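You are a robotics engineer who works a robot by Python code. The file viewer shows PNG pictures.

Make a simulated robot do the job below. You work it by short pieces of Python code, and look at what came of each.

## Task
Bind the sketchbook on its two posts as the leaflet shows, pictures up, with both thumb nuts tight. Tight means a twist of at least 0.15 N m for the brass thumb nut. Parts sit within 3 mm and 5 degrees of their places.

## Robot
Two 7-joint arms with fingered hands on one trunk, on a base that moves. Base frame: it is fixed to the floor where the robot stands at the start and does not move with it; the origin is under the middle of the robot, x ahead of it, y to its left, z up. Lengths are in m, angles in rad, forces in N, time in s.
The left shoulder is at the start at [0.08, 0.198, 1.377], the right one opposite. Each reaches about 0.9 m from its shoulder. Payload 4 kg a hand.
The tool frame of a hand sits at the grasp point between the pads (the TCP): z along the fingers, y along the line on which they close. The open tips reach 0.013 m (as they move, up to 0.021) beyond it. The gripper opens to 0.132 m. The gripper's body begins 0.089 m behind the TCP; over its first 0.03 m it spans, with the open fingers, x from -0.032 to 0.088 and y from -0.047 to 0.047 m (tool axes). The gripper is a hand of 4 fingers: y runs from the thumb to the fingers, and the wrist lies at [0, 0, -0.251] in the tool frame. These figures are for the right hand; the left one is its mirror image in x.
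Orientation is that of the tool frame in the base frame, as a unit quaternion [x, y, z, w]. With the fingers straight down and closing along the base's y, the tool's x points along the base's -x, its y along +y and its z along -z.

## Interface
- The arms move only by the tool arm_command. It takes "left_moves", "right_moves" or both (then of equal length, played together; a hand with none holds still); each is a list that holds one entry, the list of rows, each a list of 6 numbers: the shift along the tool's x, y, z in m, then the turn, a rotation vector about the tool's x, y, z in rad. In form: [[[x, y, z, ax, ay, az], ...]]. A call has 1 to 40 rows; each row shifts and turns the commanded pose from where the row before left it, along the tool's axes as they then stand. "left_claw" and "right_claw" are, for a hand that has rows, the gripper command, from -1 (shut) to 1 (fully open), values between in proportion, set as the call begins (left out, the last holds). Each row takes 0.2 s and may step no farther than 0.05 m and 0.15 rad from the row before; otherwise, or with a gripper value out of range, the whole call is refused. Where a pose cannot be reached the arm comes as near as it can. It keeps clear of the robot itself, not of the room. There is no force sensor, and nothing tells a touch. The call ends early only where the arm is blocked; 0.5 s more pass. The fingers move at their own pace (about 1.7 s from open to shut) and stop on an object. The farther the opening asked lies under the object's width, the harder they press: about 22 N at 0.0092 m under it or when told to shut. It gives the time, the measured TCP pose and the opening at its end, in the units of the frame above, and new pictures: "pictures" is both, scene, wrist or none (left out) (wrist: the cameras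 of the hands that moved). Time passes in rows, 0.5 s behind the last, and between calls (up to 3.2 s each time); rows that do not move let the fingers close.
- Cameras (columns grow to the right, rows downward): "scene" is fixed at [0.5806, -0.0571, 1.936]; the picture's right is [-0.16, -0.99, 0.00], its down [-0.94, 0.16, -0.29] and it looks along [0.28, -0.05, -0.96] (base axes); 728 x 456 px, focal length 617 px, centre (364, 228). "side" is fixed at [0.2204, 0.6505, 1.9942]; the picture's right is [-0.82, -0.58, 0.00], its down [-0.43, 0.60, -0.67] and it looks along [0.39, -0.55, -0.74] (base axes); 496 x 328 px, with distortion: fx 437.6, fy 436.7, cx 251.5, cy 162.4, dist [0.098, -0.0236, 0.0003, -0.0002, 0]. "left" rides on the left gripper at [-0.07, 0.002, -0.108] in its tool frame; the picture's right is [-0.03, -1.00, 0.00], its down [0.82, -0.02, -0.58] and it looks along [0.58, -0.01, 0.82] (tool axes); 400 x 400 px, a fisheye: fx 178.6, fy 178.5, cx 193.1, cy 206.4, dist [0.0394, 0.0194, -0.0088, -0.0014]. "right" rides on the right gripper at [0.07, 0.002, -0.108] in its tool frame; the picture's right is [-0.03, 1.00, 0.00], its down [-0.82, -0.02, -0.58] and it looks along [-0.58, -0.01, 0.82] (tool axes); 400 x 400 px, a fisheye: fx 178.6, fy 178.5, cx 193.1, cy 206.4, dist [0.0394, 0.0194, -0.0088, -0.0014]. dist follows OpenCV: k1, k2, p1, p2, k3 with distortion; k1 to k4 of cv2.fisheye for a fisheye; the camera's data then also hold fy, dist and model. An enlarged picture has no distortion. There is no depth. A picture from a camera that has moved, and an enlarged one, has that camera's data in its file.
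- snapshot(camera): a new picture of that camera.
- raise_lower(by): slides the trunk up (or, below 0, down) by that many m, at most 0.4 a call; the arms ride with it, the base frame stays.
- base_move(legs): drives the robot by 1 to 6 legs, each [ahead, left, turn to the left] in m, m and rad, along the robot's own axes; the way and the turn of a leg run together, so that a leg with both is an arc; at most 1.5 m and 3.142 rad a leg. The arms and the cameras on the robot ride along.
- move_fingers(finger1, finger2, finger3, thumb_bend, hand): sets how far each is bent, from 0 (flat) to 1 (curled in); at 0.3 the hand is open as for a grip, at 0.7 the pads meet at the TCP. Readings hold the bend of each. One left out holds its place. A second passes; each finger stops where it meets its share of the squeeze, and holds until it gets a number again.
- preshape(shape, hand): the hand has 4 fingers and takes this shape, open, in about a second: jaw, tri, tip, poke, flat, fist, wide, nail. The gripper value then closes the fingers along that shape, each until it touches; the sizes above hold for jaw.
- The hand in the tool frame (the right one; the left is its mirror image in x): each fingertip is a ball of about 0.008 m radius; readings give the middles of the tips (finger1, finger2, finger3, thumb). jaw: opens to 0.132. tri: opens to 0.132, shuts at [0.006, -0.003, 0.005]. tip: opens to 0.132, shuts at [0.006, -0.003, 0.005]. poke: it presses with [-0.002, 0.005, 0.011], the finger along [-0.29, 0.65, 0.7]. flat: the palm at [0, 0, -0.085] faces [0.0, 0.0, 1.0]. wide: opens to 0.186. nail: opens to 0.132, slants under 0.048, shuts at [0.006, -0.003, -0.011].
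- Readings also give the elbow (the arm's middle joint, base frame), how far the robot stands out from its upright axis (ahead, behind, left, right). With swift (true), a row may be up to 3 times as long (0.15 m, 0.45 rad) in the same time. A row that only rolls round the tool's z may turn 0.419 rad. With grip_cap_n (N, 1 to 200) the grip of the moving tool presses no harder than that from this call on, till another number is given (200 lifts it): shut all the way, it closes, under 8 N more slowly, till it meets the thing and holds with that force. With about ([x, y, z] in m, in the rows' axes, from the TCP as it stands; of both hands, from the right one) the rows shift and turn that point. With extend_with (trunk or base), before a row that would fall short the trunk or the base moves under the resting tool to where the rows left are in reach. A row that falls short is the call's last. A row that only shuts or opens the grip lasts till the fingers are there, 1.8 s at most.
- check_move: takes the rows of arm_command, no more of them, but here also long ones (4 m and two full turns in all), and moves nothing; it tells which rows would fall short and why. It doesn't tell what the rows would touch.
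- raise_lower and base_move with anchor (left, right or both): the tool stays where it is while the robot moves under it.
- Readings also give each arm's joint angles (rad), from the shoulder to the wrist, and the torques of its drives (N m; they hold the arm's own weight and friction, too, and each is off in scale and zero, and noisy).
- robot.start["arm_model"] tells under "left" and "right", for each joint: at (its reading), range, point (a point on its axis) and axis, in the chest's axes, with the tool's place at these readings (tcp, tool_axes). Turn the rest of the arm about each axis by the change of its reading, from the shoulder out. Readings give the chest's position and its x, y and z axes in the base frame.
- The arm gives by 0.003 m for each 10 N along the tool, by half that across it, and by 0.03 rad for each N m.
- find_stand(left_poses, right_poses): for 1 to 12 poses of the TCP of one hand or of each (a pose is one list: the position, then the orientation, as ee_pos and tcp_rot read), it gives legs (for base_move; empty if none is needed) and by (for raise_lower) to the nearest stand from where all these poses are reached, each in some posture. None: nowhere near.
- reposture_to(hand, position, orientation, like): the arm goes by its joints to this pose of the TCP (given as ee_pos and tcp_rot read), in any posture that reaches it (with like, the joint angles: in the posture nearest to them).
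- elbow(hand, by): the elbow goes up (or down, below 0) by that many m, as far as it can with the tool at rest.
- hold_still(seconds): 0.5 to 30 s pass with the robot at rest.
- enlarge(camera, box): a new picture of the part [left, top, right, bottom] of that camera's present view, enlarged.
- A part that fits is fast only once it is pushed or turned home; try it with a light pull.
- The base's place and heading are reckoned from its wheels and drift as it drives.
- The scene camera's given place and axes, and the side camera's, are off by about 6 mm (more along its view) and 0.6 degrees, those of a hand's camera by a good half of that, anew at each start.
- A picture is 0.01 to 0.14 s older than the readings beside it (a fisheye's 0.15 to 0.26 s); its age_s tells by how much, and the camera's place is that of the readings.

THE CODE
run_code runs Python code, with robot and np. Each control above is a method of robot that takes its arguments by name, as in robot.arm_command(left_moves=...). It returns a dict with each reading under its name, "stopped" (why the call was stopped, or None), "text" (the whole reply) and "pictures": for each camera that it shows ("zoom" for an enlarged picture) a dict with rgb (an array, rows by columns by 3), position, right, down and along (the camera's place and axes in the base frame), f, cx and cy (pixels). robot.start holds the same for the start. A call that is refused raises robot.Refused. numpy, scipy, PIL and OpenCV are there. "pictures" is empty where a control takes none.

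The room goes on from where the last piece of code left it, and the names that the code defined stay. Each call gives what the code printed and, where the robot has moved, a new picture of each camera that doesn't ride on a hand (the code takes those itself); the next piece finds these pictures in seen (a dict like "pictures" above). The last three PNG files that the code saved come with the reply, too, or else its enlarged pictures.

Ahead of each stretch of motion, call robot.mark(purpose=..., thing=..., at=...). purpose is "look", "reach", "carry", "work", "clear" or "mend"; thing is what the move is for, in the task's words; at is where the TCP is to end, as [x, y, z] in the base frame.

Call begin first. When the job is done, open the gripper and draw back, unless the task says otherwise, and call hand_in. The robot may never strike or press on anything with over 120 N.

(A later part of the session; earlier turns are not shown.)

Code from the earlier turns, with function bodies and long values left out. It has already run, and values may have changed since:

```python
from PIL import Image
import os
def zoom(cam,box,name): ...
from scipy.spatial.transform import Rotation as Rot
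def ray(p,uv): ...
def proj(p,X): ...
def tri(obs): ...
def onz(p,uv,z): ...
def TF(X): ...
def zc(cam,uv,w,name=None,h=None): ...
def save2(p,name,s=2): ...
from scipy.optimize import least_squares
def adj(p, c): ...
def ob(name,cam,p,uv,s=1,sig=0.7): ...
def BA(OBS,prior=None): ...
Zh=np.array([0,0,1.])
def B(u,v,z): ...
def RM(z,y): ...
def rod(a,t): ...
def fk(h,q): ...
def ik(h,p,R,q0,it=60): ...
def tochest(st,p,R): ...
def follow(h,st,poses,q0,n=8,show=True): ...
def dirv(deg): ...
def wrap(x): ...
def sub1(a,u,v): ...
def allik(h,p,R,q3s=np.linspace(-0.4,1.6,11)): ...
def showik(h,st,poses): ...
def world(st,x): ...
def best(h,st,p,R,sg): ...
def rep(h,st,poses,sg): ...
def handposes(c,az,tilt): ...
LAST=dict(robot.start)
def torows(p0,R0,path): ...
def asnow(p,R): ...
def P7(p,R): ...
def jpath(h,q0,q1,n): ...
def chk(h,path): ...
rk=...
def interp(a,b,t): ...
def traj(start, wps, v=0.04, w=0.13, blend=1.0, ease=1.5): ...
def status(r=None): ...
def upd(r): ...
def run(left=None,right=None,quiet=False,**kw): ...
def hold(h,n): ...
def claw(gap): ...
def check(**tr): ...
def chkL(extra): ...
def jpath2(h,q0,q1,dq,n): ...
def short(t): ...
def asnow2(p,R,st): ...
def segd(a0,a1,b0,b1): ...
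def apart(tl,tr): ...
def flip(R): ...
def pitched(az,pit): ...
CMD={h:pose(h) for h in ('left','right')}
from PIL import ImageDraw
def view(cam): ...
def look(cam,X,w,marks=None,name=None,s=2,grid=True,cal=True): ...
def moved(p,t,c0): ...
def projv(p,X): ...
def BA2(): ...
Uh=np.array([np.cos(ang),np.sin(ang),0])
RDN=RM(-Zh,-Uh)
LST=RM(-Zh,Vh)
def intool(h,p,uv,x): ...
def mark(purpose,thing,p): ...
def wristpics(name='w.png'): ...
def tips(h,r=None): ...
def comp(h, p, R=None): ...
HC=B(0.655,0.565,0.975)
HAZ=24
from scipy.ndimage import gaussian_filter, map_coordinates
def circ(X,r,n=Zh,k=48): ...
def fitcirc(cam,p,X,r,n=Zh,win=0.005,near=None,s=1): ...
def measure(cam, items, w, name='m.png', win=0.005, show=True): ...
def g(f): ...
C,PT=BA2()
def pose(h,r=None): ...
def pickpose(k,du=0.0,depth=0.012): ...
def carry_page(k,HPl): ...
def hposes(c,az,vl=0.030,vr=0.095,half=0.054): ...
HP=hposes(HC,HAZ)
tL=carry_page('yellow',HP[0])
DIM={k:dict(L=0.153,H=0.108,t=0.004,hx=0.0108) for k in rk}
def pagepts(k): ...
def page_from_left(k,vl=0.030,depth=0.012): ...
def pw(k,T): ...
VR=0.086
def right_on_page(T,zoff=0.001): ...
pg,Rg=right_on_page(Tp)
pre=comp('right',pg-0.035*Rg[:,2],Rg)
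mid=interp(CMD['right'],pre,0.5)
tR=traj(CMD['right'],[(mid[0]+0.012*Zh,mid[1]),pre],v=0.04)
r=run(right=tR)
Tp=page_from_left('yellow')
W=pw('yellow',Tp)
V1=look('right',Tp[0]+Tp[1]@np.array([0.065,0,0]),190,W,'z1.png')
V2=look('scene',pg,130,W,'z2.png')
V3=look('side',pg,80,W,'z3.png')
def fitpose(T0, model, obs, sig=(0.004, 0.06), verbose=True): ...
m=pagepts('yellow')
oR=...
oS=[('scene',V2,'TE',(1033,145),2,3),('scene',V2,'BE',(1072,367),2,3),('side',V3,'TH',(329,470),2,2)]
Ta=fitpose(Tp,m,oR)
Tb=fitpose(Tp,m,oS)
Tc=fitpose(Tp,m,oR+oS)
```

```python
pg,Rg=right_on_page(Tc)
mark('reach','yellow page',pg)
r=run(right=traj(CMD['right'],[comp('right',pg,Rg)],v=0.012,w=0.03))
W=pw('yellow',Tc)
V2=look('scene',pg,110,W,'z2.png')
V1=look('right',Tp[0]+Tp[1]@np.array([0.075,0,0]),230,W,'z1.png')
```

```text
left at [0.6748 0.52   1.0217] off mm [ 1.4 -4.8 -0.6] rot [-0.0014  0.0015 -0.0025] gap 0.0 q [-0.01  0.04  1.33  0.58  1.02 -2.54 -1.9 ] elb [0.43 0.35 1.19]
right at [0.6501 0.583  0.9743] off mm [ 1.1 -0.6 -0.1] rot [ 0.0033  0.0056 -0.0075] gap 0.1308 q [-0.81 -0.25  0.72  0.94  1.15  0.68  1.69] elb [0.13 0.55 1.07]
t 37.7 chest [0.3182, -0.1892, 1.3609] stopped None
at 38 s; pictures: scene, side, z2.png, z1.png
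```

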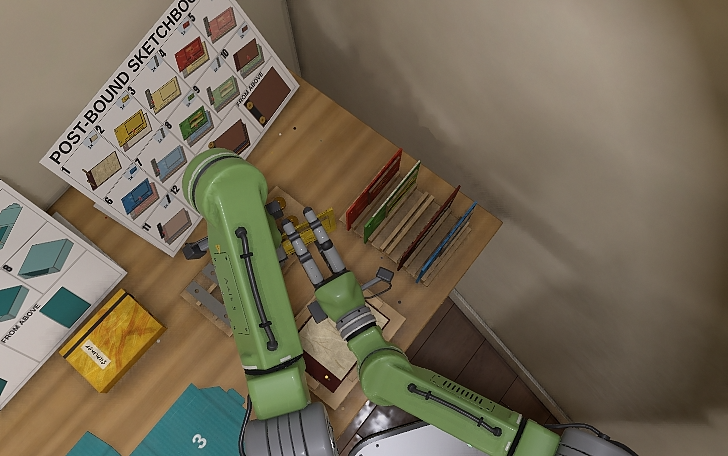

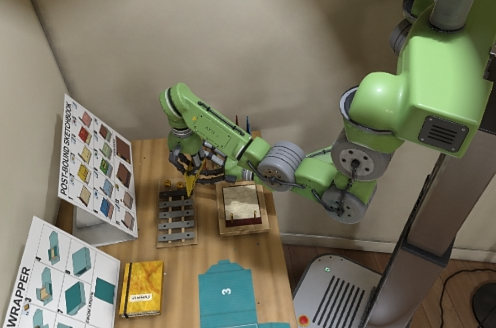

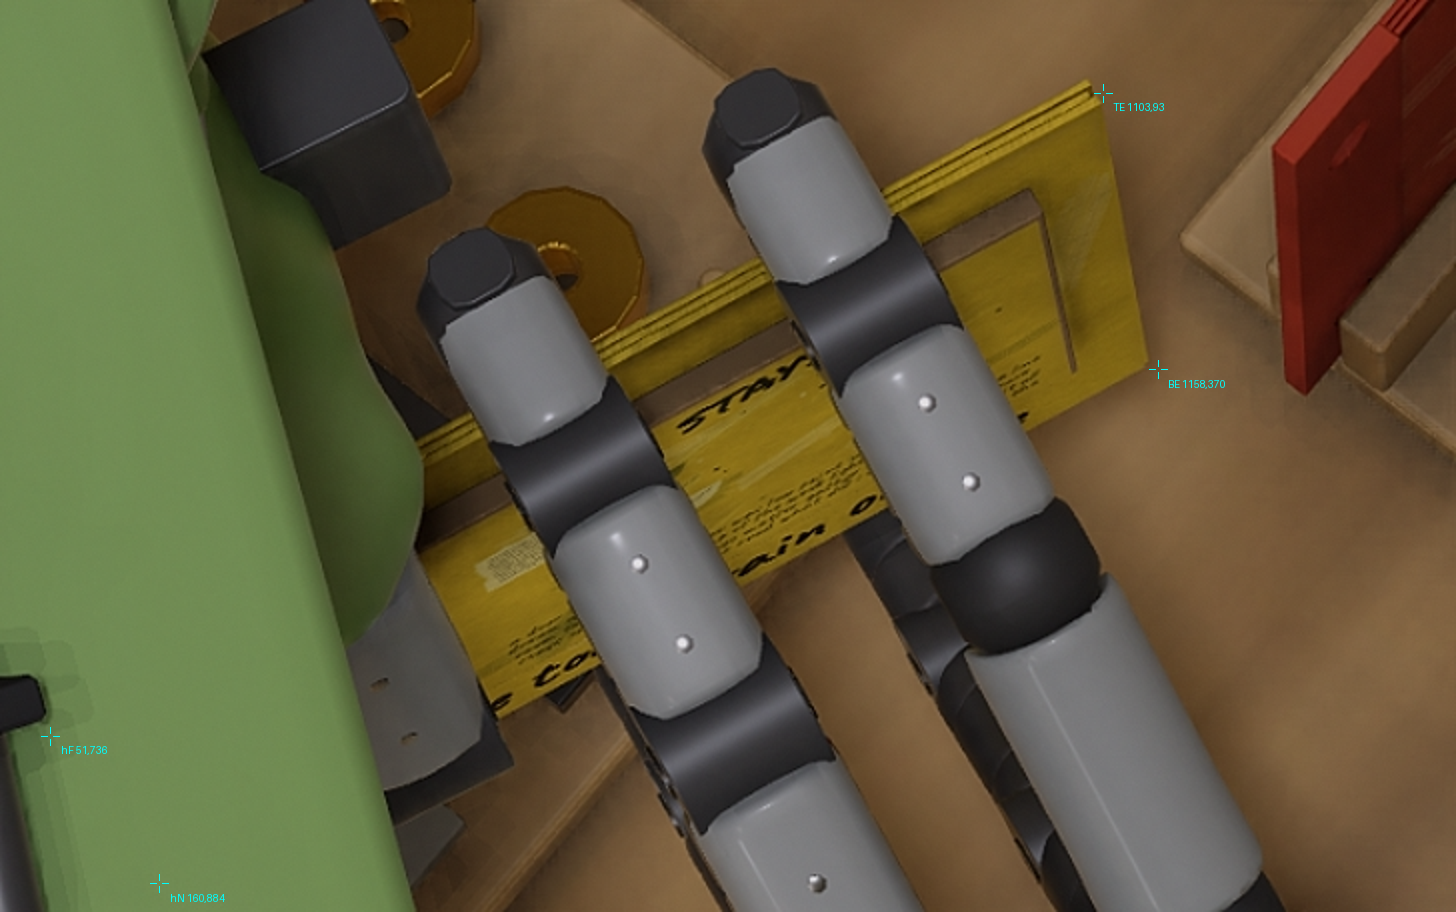

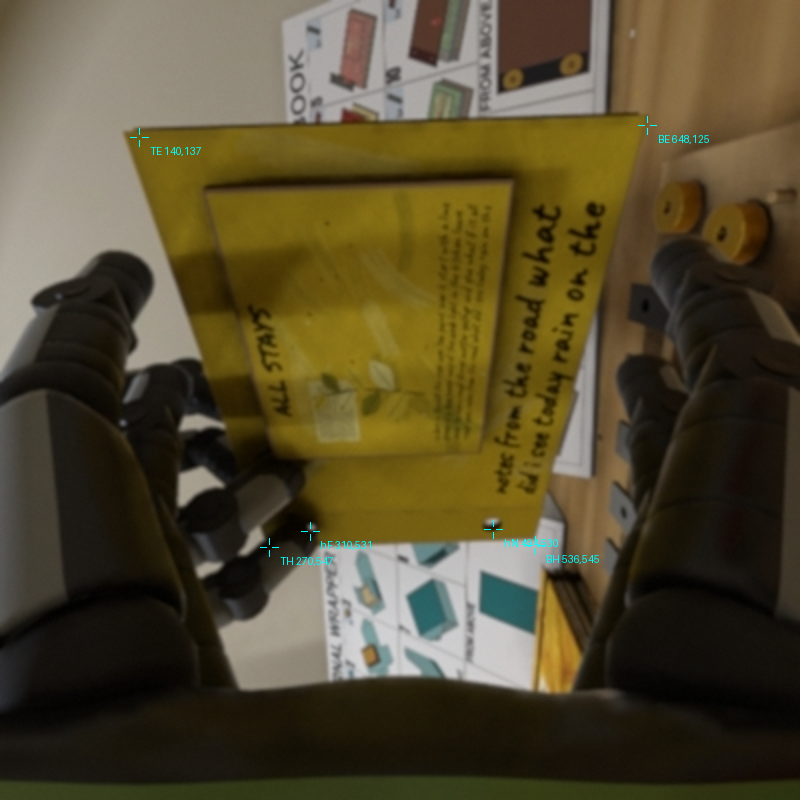

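```python
oR=[('right',V1,'TE',(124,131),2,0.7),('right',V1,'BE',(642,114),2,0.7),('right',V1,'BH',(535,539),2,0.7),('right',V1,'hN',(492,525),2,0.7)]
Ta=fitpose(Tc,m,oR)
def inhand(h,T):
    p,R=pose(h);return R.T@(T[0]-p),R.T@T[1]
p_,R_=inhand('right',Ta);print(p_,R_,p_+R_@np.array([VR,0.054,0]),p_+R_@np.array([VR,-0.054,0]))
s2=adj(V2,C['scene']);pr_,Rr_=pose('right')
for uv in [(482,288),(768,128)]: print('ball',Rr_.T@(onz(s2,np.array(uv)/2,pr_[2]+0.074)-pr_))
for uv in [(1095,89),(420,452)]: print('edge',Rr_.T@(onz(s2,np.array(uv)/2,pr_[2]+0.054)-pr_))
for t in tips('right'): print(proj(adj(V1,C['right']),t)*2)
```

```text
shift mm [-0.7  1.7  0.9] turn deg [ 1.17 -0.37  0.39] res [ 0.1  0.3  0.1 -0.3 -0.5  0.3  0.1 -0.2]
[-0.0846 -0.0019 -0.001 ] [[ 1.     -0.0045 -0.0015]
 [-0.0045 -0.9998  0.0169]
 [-0.0016 -0.0169 -0.9999]] [ 0.0012 -0.0563 -0.0021] [ 0.0016  0.0517 -0.0002]
ball [-0.0185 -0.0742  0.0069]
ball [ 0.0187 -0.0739  0.0073]
edge [ 0.0554 -0.0536 -0.0008]
edge [-0.0334 -0.0542  0.    ]
[673.6666 271.2657]
[634.6306 376.113 ]
[171.0018 385.8169]
[132.7315 285.2737]
at 38 s; pictures: none, as the robot has not moved
```

```python
p0,R0=CMD['right']
r=run(right=[(p0+R0@np.array([0,-0.0017,-0.002]),R0)]*4,right_claw=-1.0,grip_cap_n=10)
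print(r['right_finger_gap'],r['right_fingertips'],r['left_fingertips'])
V2=look('scene',pg,110,None,'z2.png')
V1=look('right',Tp[0]+Tp[1]@np.array([0.075,0,0]),230,pw('yellow',Ta),'z1.png')
```

```text
left at [0.6746 0.52   1.0217] off mm [ 1.2 -4.9 -0.6] rot [-0.0014  0.0015 -0.0025] gap 0.0 q [-0.01  0.04  1.33  0.58  1.02 -2.54 -1.91] elb [0.43 0.35 1.19]
right at [0.648  0.5812 0.9747] off mm [ 0.9 -1.8 -1.4] rot [ 0.0016  0.0056 -0.0051] gap 0.1068 q [-0.82 -0.26  0.72  0.94  1.16  0.68  1.68] elb [0.12 0.55 1.06]
t 39.0 chest [0.3181, -0.1893, 1.3609] stopped None
0.1068 [[0.0177, 0.0607, 0.0049], [-0.0182, 0.0615, 0.0047], [-0.0179, -0.0616, 0.0049], [0.0173, -0.0623, 0.0053]] [[-0.0177, 0.0079, 0.0049], [0.0175, 0.0078, 0.0053], [0.0184, -0.008, 0.0038], [-0.0175, -0.0067, 0.0059]]
at 39 s; pictures: scene, side, z2.png, z1.png
```

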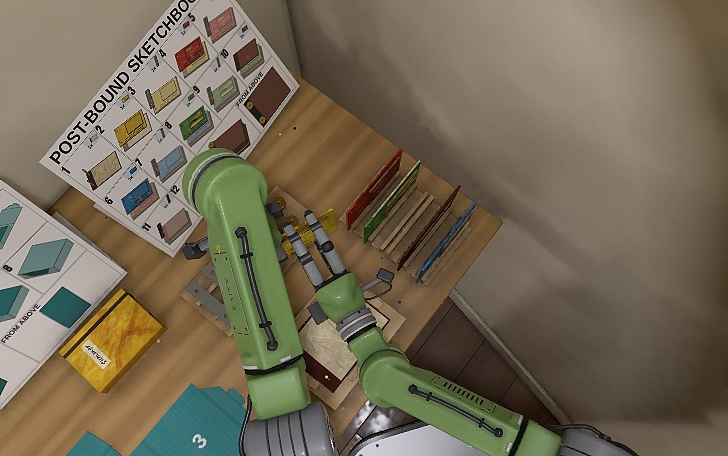

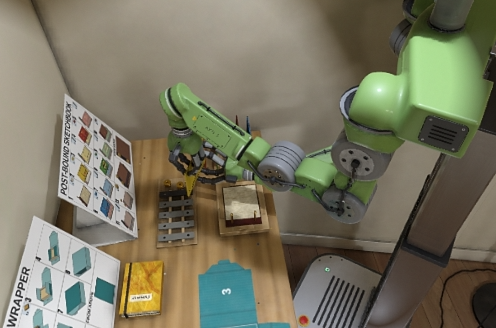

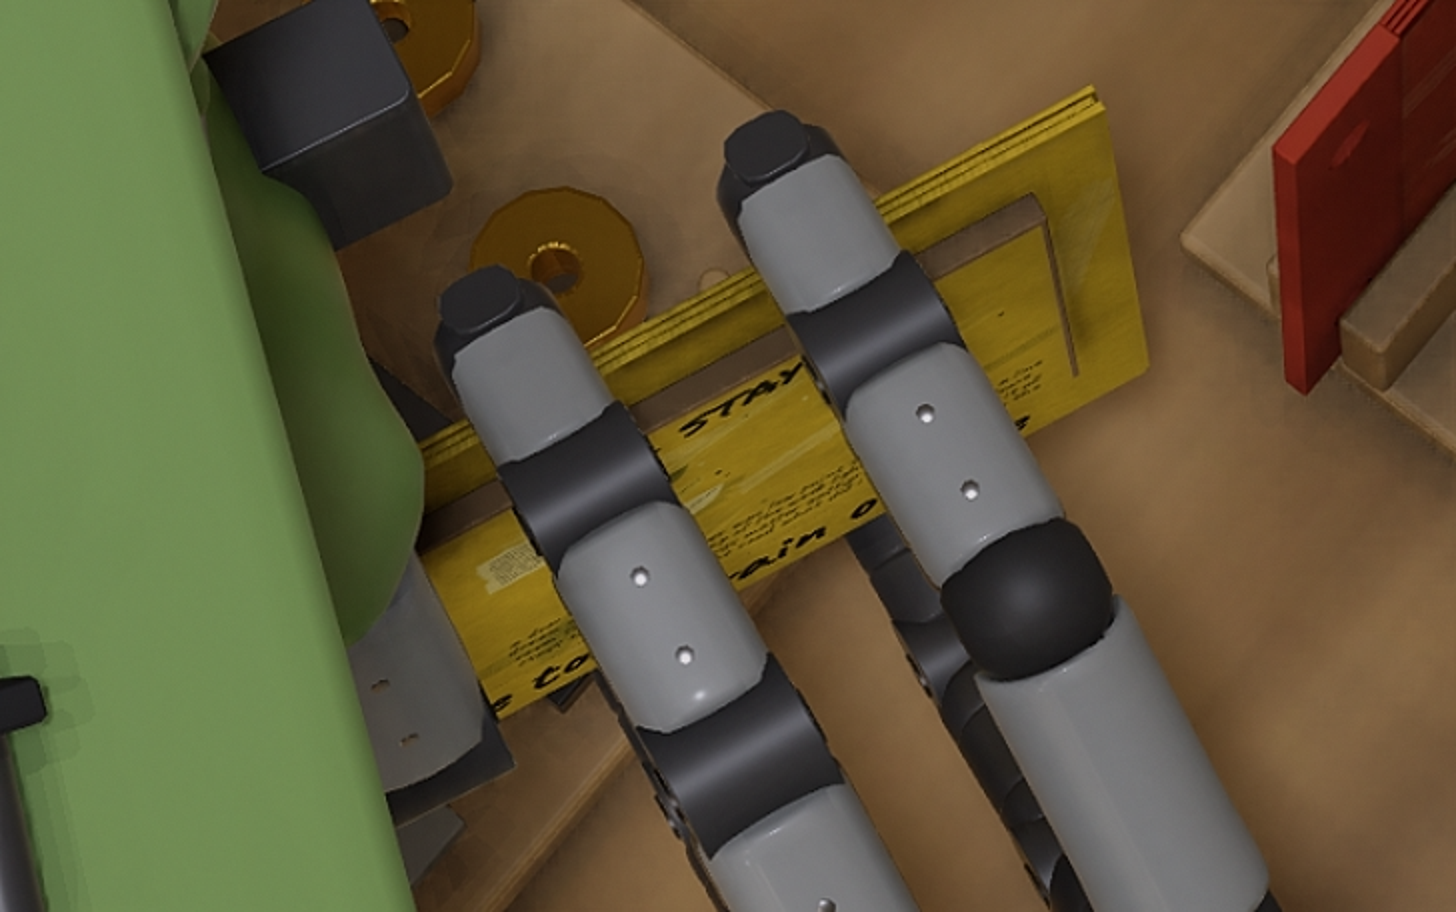

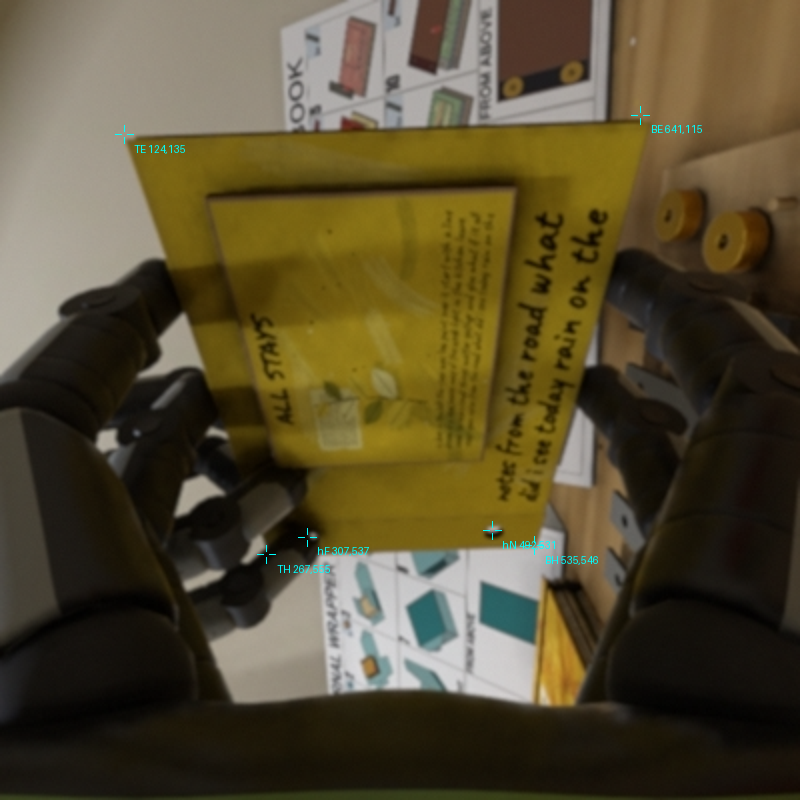

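```python
PC=(PT['pF']+PT['pN'])/2
def strip_pose(n,dz): 
    c=(PT[n+'N']+PT[n+'F'])/2;return c+B(0.020,0,dz),LST
def after_pass(nxt,zh=0.906):
    p0,R0=CMD['left'];e=R0[:,0]
    tL=hold('left',3)+traj(CMD['left'],[(p0+0.020*Zh-0.015*e,R0,0.015),(p0+0.022*Zh-0.075*e+B(0.01,0,0),R0@rod(Zh,0.0)),nxt],v=0.04,w=0.145)
    end=comp('right',PC+B(0,VR,zh-PC[2]),RDN)
    tR=hold('right',9)+traj(CMD['right'],[(B(0.60,0.565,0.975),pitched(21,30)),(B(0.555,0.54,0.95),pitched(11,62)),end],v=0.035,w=0.11,ease=2)
    return tL,tR
tL,tR=after_pass(comp('left',*strip_pose('g1',0.04)));print(len(tL),len(tR),check(left=tL,right=tR),apart(tL,tR).round(2))
```

```text
22 26 every row is in reach
left  [0.08 0.08 0.08 0.08 0.1  0.12 0.15 0.16 0.16 0.16 0.16 0.17 0.18 0.18 0.19 0.2  0.21 0.22 0.22 0.23 0.24 0.24 0.25 0.25 0.25 0.26]
at 39 s; pictures: scene, side
```

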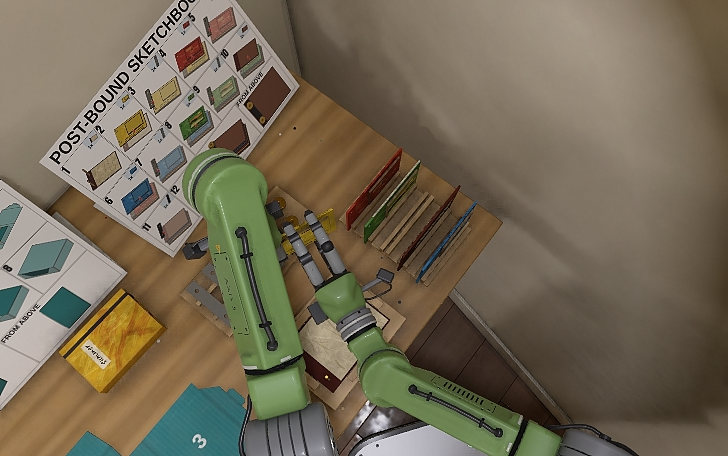

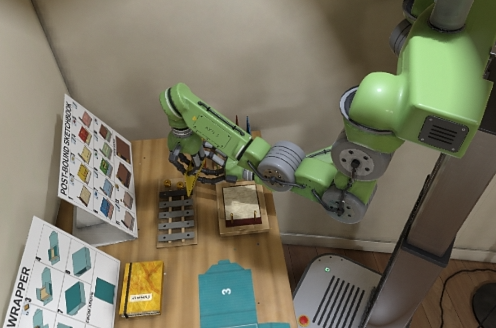

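```python
mark('carry','yellow page',tR[-1][0])
r=run(left=tL,right=tR,left_claw=claw(0.027));print(r['right_fingertips'])
def page_from_right(zoff=0.001):
    p,R=pose('right');Rp=np.array([R[:,0],-R[:,1],-R[:,2]]).T;return p+Rp@np.array([-VR,0,-zoff]),Rp
Tp=page_from_right();W=pw('yellow',Tp);W.update(pF=PT['pF'],pN=PT['pN'])
V2=look('scene',PC,110,W,'z2.png')
V1=look('right',PC+B(0,0.01,0),130,W,'z1.png')
V3=look('side',PC,80,W,'z3.png')
```

```text
left at [0.7527 0.4055 0.8798] off mm [-0.4 -3.6 -0.3] rot [-0.0019 -0.0029 -0.0012] gap 0.0272 q [ 0.28  0.09  1.15  0.33  0.62 -1.91 -0.61] elb [0.47 0.3  1.17]
right at [0.5239 0.5188 0.9064] off mm [ 1.  -2.1 -1. ] rot [0.0007 0.0082 0.005 ] gap 0.1044 q [-0.71 -0.08  1.44  0.24  2.51  1.94 -0.53] elb [0.21 0.55 1.19]
t 46.2 chest [0.3181, -0.1882, 1.358] stopped None
[[0.0186, 0.0595, 0.0051], [-0.0182, 0.0593, 0.0049], [-0.0179, -0.0608, 0.0048], [0.0181, -0.0608, 0.0056]]
at 46 s; pictures: scene, side, z2.png, z1.png, z3.png
```

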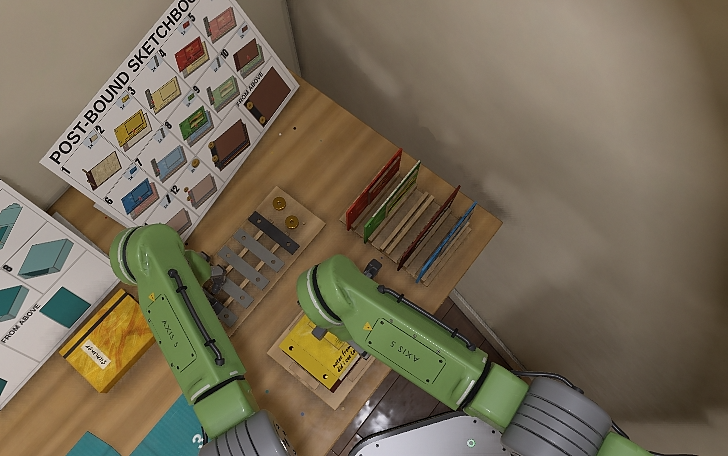

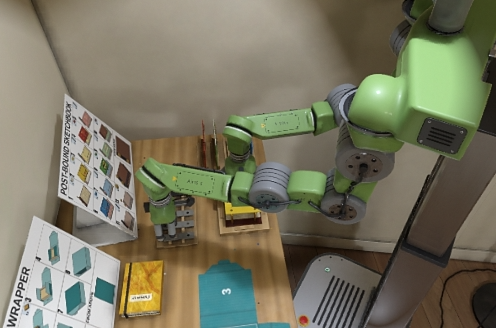

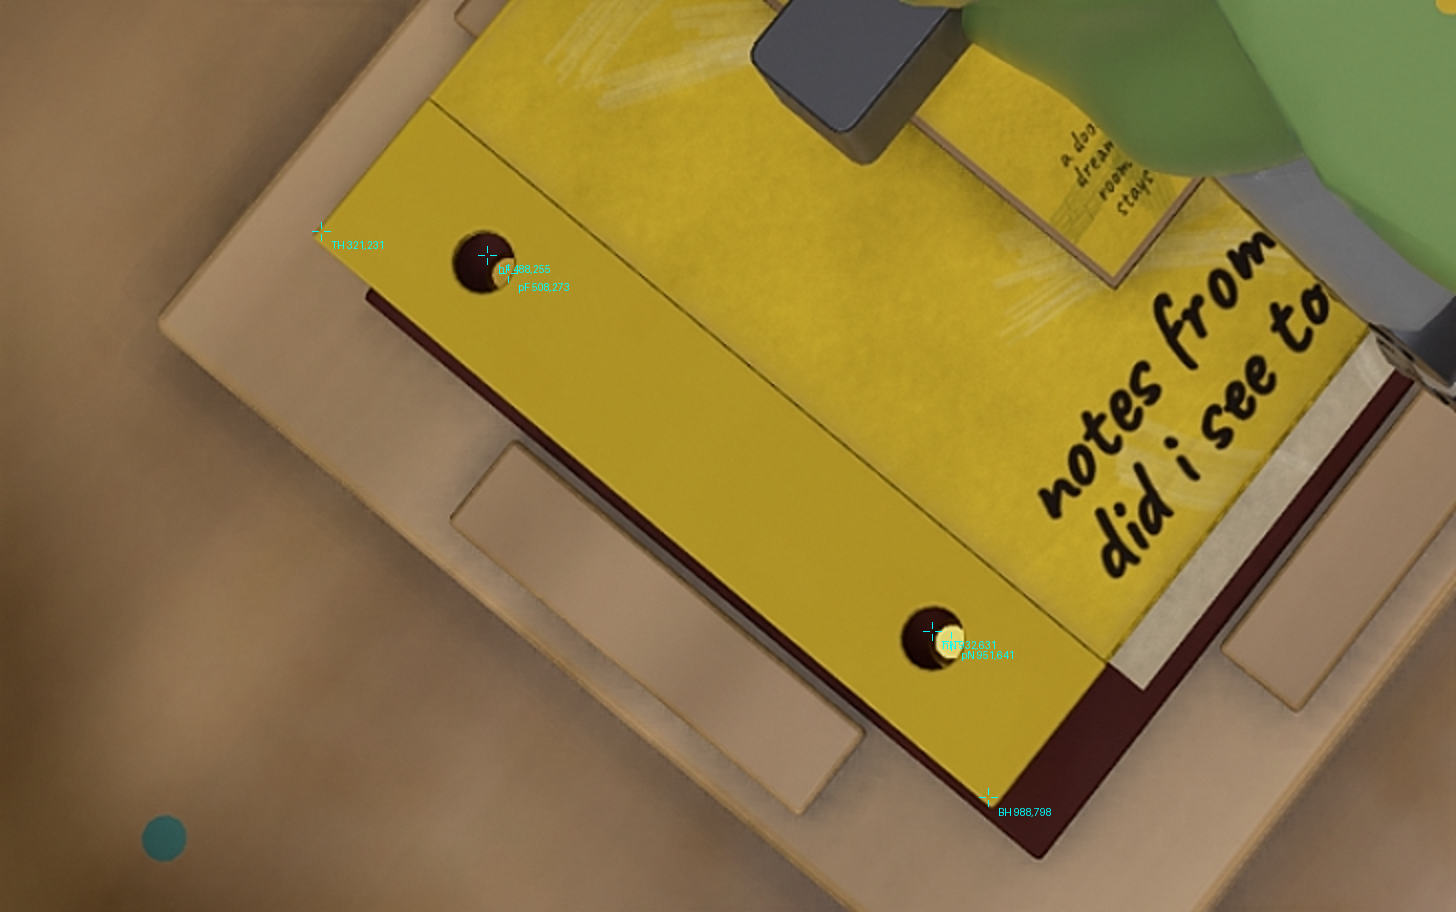

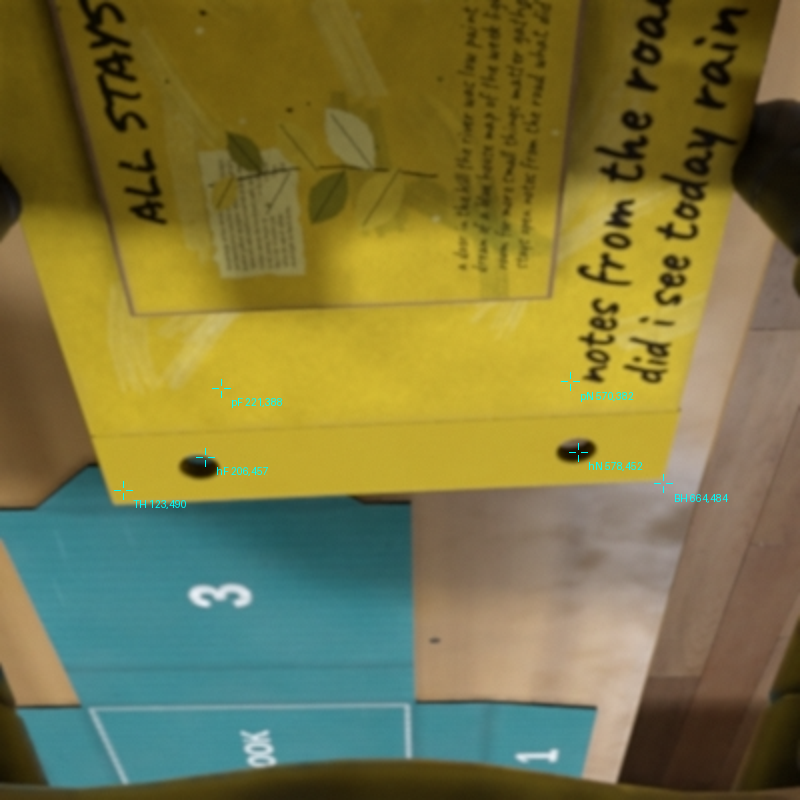

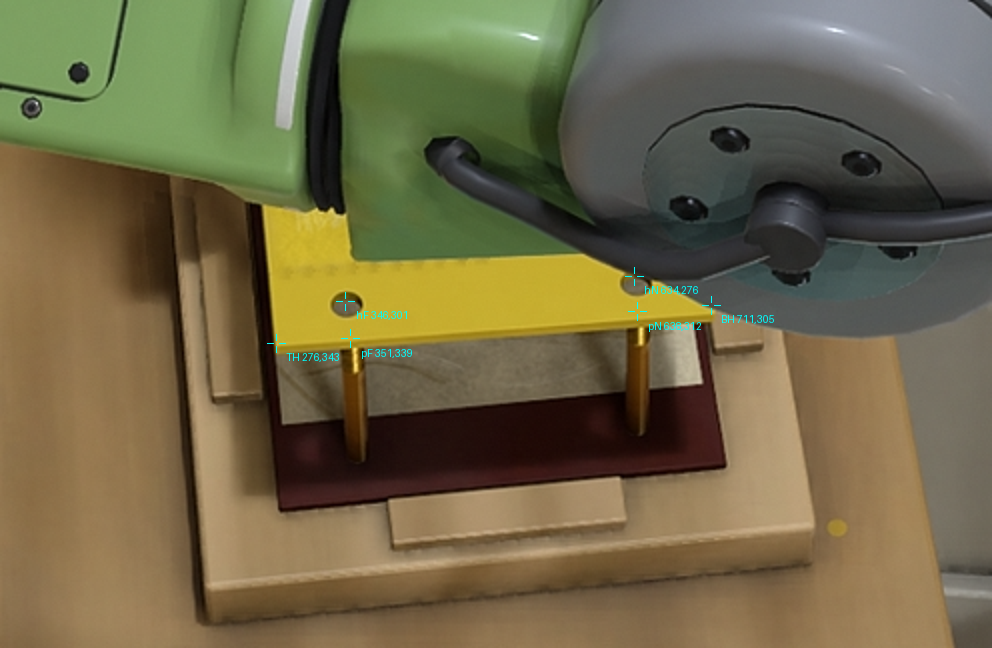

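```python
def edgepts(cam,p,A,Bp,n=14,srch=7):
    # edge points in picture p near the line from A to Bp
    q=adj(p,C[cam]);ts=np.linspace(0.04,0.96,n);X=A+ts[:,None]*(Bp-A);P2=projv(q,X);d=P2[-1]-P2[0];d/=np.linalg.norm(d);N=np.array([d[1],-d[0]])
    im=np.sqrt(p['rgb'].astype(float));im=[gaussian_filter(im[...,i],0.8) for i in range(3)];o=np.arange(-srch,srch+.01,0.25);out=[]
    for t,c in zip(ts,P2):
        if not(8<c[0]<im[0].shape[1]-8 and 8<c[1]<im[0].shape[0]-8): continue
        pr=np.array([np.mean([map_coordinates(im[i],[c[1]+o*N[1]+k*d[1]-.5,c[0]+o*N[0]+k*d[0]-.5],order=1) for k in(-2,0,2)],0) for i in range(3)])
        g=np.linalg.norm(np.gradient(pr,axis=1),axis=0);j=g.argmax()
        if 0<j<len(o)-1 and g[j]>0.08: out.append((t,c+o[j]*N,N))
    return out
def fitpage(k,T0,holes=(),wide=None,name='z1.png',sig=(0.004,0.06),cams_sig={'scene':0.5,'side':0.7,'right':1.5}):
    m=pagepts(k);T=T0
    wide=wide or look('right',T0[0]+T0[1]@np.array([0.075,0,0]),230,s=1);q=adj(wide,C['right'])
    hq=[(adj(p,C[c]),n,uv,cams_sig[c]) for c,n,p,uv in holes]
    for srch in (9,4,2.5):
        E=[]
        for a_,b_ in [('TH','TE'),('BH','BE'),('TE','BE'),('TH','BH')]:
            E+=[(m[a_]+t*(m[b_]-m[a_]),uv,N) for t,uv,N in edgepts('right',wide,T[0]+T[1]@m[a_],T[0]+T[1]@m[b_],20,srch)]
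        Xe=np.array([e[0] for e in E]);UV=np.array([e[1] for e in E]);NN=np.array([e[2] for e in E])
        def TT(x): return T0[0]+x[:3],T0[1]@Rot.from_rotvec(x[3:]).as_matrix()
        def res(x):
            p,R=TT(x);r=[((projv(q,p+Xe@R.T)-UV)*NN).sum(1)/0.8]
            r+=[(proj(qq,p+R@m[n])-uv)/s for qq,n,uv,s in hq]
            return np.concatenate(r+[x[:3]/sig[0],x[3:]/sig[1]])
        s=least_squares(res,np.zeros(6),x_scale=0.001,loss='cauchy');T=TT(s.x)
    im=Image.fromarray(wide['rgb']).resize((800,800),Image.BICUBIC);d=ImageDraw.Draw(im)
    for uv,r_ in zip(UV,s.fun): d.ellipse([2*uv[0]-2,2*uv[1]-2,2*uv[0]+2,2*uv[1]+2],fill=(0,255,255) if abs(r_)<1.5 else (255,0,0))
    for n,x in m.items():
        u,v=proj(q,T[0]+T[1]@x)*2;d.line([u-6,v,u+6,v],fill=(255,0,255));d.line([u,v-6,u,v+6],fill=(255,0,255))
    if name: im.save(name)
    print('page fit: shift mm',(TF(s.x[:3])*1000).round(1),'turn deg',np.degrees(s.x[3:]).round(2),'inliers',int((abs(s.fun[:len(E)])<1.5).sum()),len(E),'hole res',s.fun[len(E):-6].round(1))
    return T
Ta=fitpage('yellow',Tp)
W=pw('yellow',Ta)
Ms=measure('scene',{n:(W[n],0.004) for n in('hF','hN')},60,'m.png',win=0.003)
Md=measure('side',{n:(W[n],0.004) for n in('hF',)},50,'z2.png',win=0.003)
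print([TF(W[n]) for n in('hF','hN')],[TF(onz(adj(Ms[n][0],C['scene']),Ms[n][1],W[n][2])) for n in('hF','hN')],TF(PT['pF']),TF(PT['pN']))
print(TF(tri([(adj(Ms['hF'][0],C['scene']),Ms['hF'][1]),(adj(Md['hF'][0],C['side']),Md['hF'][1])])[0]),TF(tri([(adj(Ms['hN'][0],C['scene']),Ms['hN'][1]),(adj(V3,C['side']),(636/2,284/2))])[0]))
print('page axes',TF(Ta[1][:,0]),TF(Ta[1][:,1]),inhand('right',Ta))
```

```text
page fit: shift mm [0.6 2.5 2.9] turn deg [2.64 0.93 0.25] inliers 73 79 hole res []
[array([0.5613, 0.4356, 0.9117]), array([0.4893, 0.4352, 0.9084])] [array([0.5603, 0.4325, 0.9117]), array([0.4883, 0.4321, 0.9084])] [0.5599 0.4332 0.891 ] [0.4876 0.4331 0.8911]
[0.5603 0.4327 0.9166] [0.4886 0.4321 0.9045]
page axes [-0.0054  0.9999 -0.0134] [0.999 0.006 0.045] (array([-0.0835, -0.0006, -0.0019]), array([[ 0.9999, -0.004 ,  0.0163],
       [-0.0048, -0.9989,  0.046 ],
       [ 0.0161, -0.046 , -0.9988]]))
at 46 s; pictures: z1.png, m.png, z2.png
```

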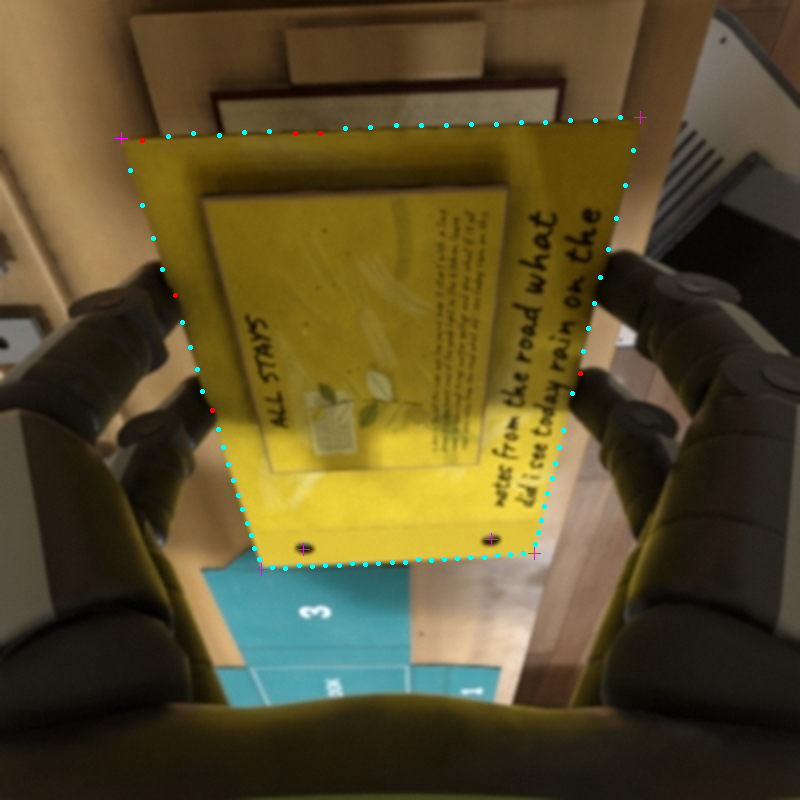

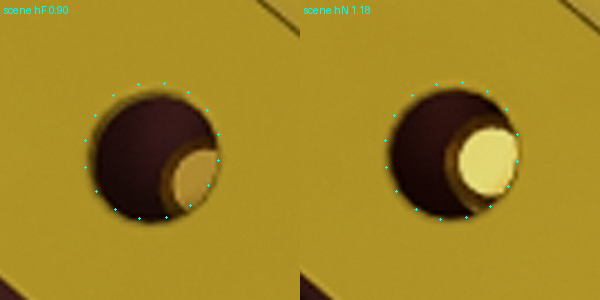

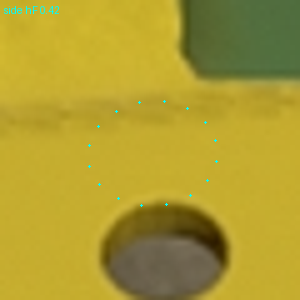

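```python
W=pw('yellow',Tp)
Ms=measure('scene',{n:(W[n],0.004) for n in('hF','hN')},60,'m.png',win=0.005)
Md=measure('side',{n:(W[n],0.004) for n in('hF','hN')},50,'z2.png',win=0.005)
H={n:tri([(adj(Ms[n][0],C['scene']),Ms[n][1]),(adj(Md[n][0],C['side']),Md[n][1])]) for n in('hF','hN')}
for n in H: print(n,TF(H[n][0]),H[n][1])
print(TF(PT['pF']),TF(PT['pN']))
```

```text
hF [0.5607 0.4324 0.9069] [0.0, 0.0]
hN [0.4884 0.4319 0.9048] [0.0001, 0.0001]
[0.5599 0.4332 0.891 ] [0.4876 0.4331 0.8911]
at 46 s; pictures: m.png, z2.png
```

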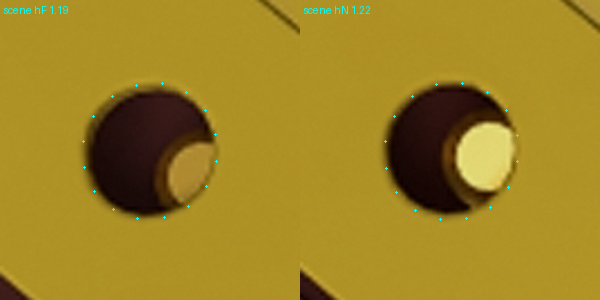

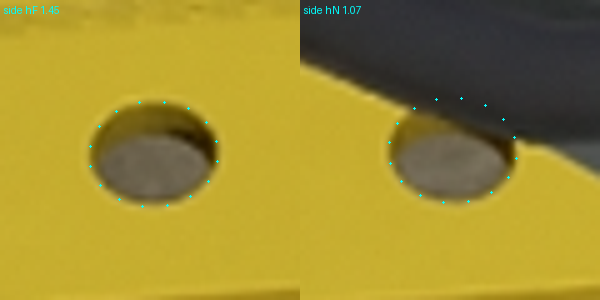

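```python
PC=(PT['pF']+PT['pN'])/2
def align(h,hF,hN,ztop,tiltU=0.0,level=1.0):
    c=(hF+hN)/2;d=hF-hN;d/=np.linalg.norm(d);t=PT['pF']-PT['pN'];t[2]=d[2]*(1-level)*np.linalg.norm(t);t/=np.linalg.norm(t)
    Rr=rod(Uh,tiltU)@Rot.from_rotvec(np.cross(d,t)).as_matrix();g=np.array([PC[0],PC[1],ztop])
    pm=pose(h)[0];pc,Rc=CMD[h]
    return pc+(g+Rr@(pm-c)-pm),Rr@Rc
def holes2(W,cams=('scene','side'),win=0.004,r=0.004):
    Ms={c:measure(c,{n:(W[n],r) for n in('hF','hN')},{'scene':60,'side':50}.get(c,40),'m_%s.png'%c,win=win) for c in cams}
    Image.fromarray(np.vstack([np.array(Image.open('m_%s.png'%c)) for c in cams])).save('m.png')
    for c in cams: os.remove('m_%s.png'%c)
    H={}
    for n in('hF','hN'):
        if len(cams)>1: X,e=tri([(adj(Ms[c][n][0],C[c]),Ms[c][n][1]) for c in cams])
        else: X,e=onz(adj(Ms[cams[0]][n][0],C[cams[0]]),Ms[cams[0]][n][1],W[n][2]),0
        H[n]=X;print(n,'off mm',(TF(X-PT['p'+n[1]])*1000).round(2),e)
    return H
tg=align('right',H['hF'][0],H['hN'][0],PC[2]+0.004+0.002)
mark('carry','yellow page',tg[0])
r=run(right=traj(CMD['right'],[tg],v=0.005,w=0.015))
H=holes2({n:PT['p'+n[1]]+0.006*Zh for n in('hF','hN')})
```

```text
left at [0.7525 0.4055 0.8799] off mm [-0.5 -3.6 -0.2] rot [-0.0007 -0.0003 -0.0012] gap 0.0272 q [ 0.28  0.09  1.15  0.33  0.62 -1.91 -0.61] elb [0.46 0.3  1.17]
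right at [0.5233 0.5199 0.8979] off mm [ 0.8 -2.  -0.7] rot [-0.0028  0.0051 -0.0027] gap 0.1044 q [-0.71 -0.03  1.38  0.21  2.51  1.94 -0.55] elb [0.23 0.55 1.19]
t 47.2 chest [0.318, -0.1884, 1.358] stopped None
hF off mm [-0.04 -0.25  6.61] [0.0001, 0.0001]
hN off mm [0.12 0.26 6.9 ] [0.0, 0.0]
at 47 s; pictures: scene, side, m.png
```

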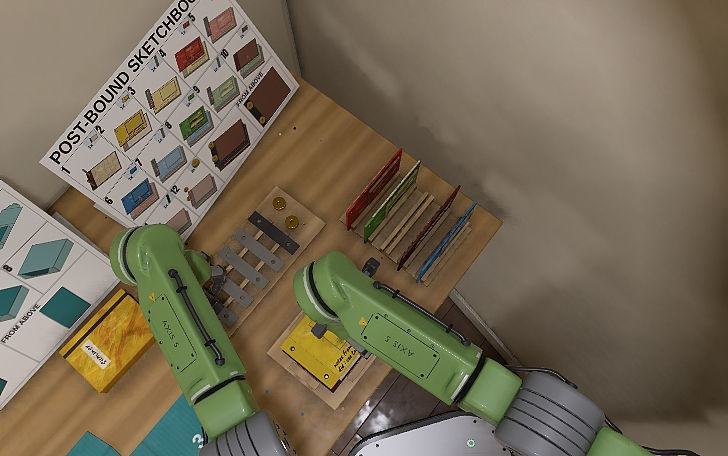

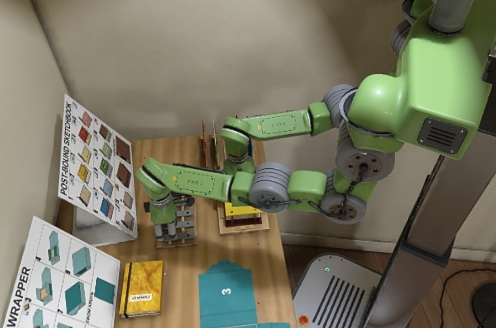

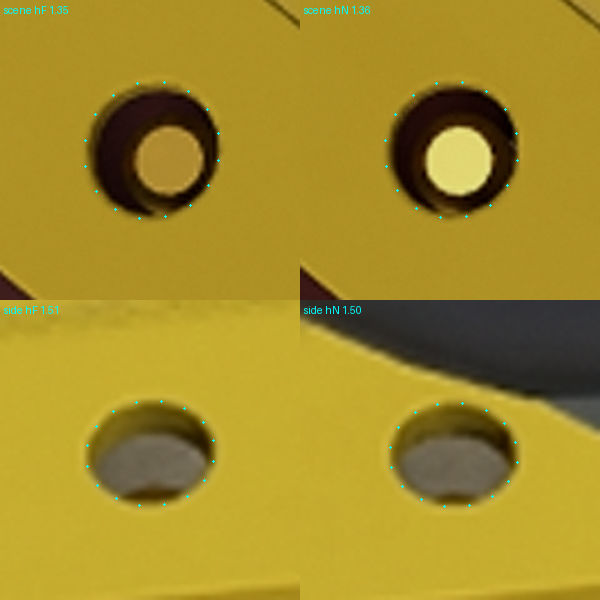

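```python
p0,R0=CMD['right']
mark('carry','yellow page',p0-0.040*Zh)
r=run(right=traj(CMD['right'],[(p0-0.010*Zh,R0,0.004),(p0-0.040*Zh,R0,0.008)]));print(r['right_fingertips'])
V3=look('side',PC-0.02*Zh,80,None,'z3.png')
Ta=fitpage('yellow',page_from_right(-0.002));print(inhand('right',Ta))
```

```text
left at [0.7525 0.4055 0.88  ] off mm [-0.6 -3.7 -0.1] rot [-0.0019 -0.0029 -0.0012] gap 0.0272 q [ 0.28  0.09  1.15  0.33  0.62 -1.91 -0.61] elb [0.46 0.3  1.17]
right at [0.5241 0.5209 0.8579] off mm [ 1.6 -1.  -0.7] rot [-0.0019  0.0024 -0.0019] gap 0.1042 q [-0.7  -0.01  1.26  0.24  2.57  1.84 -0.5 ] elb [0.23 0.54 1.17]
t 49.3 chest [0.3179, -0.1884, 1.358] stopped None
[[0.0186, 0.0595, 0.0051], [-0.0182, 0.0593, 0.0049], [-0.0179, -0.0608, 0.0048], [0.0181, -0.0608, 0.0056]]
page fit: shift mm [-0.4  2.4 -0.9] turn deg [2.64 0.39 0.2 ] inliers 71 75 hole res []
(array([-0.0836,  0.0004, -0.0011]), array([[ 1.    , -0.0032,  0.007 ],
       [-0.0036, -0.9989,  0.046 ],
       [ 0.0068, -0.046 , -0.9989]]))
at 49 s; pictures: scene, side, z3.png, z1.png
```

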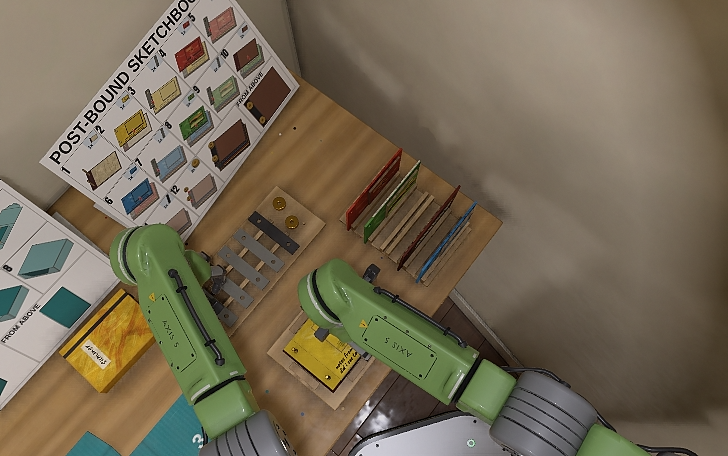

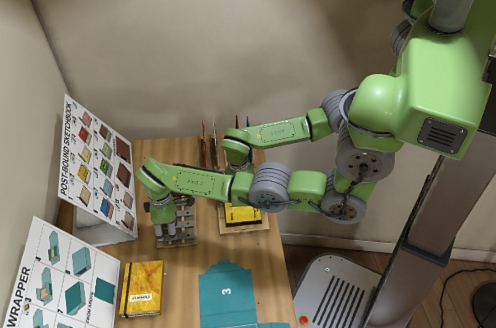

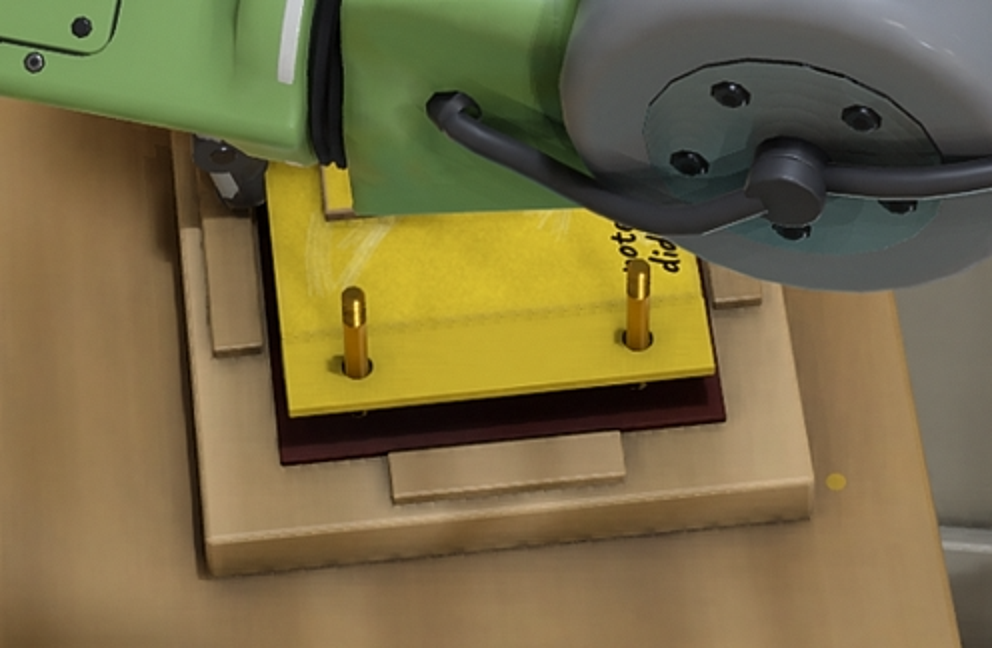

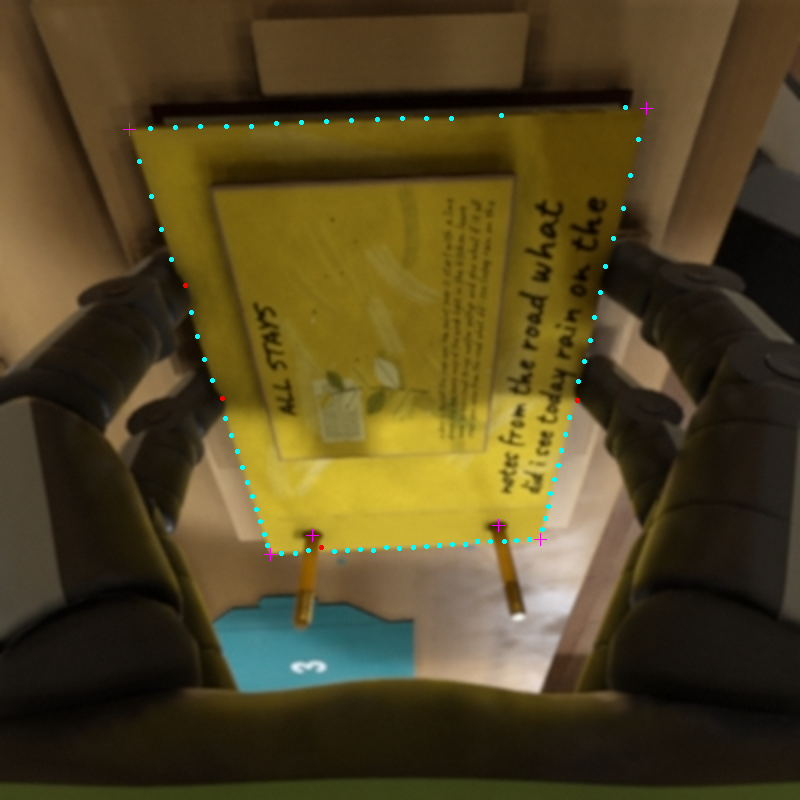

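```python
V1=look('right',PC,110,PT,'z1.png')
M=measure('left',{n:(PT[n],0.004) for n in ['g1N','g1F','g2N','g2F']},50,'m.png',win=0.006)
V2=look('left',pose('left')[0]-0.025*Zh,200,PT,'z2.png')
```

```text
at 49 s; pictures: z1.png, m.png, z2.png
```

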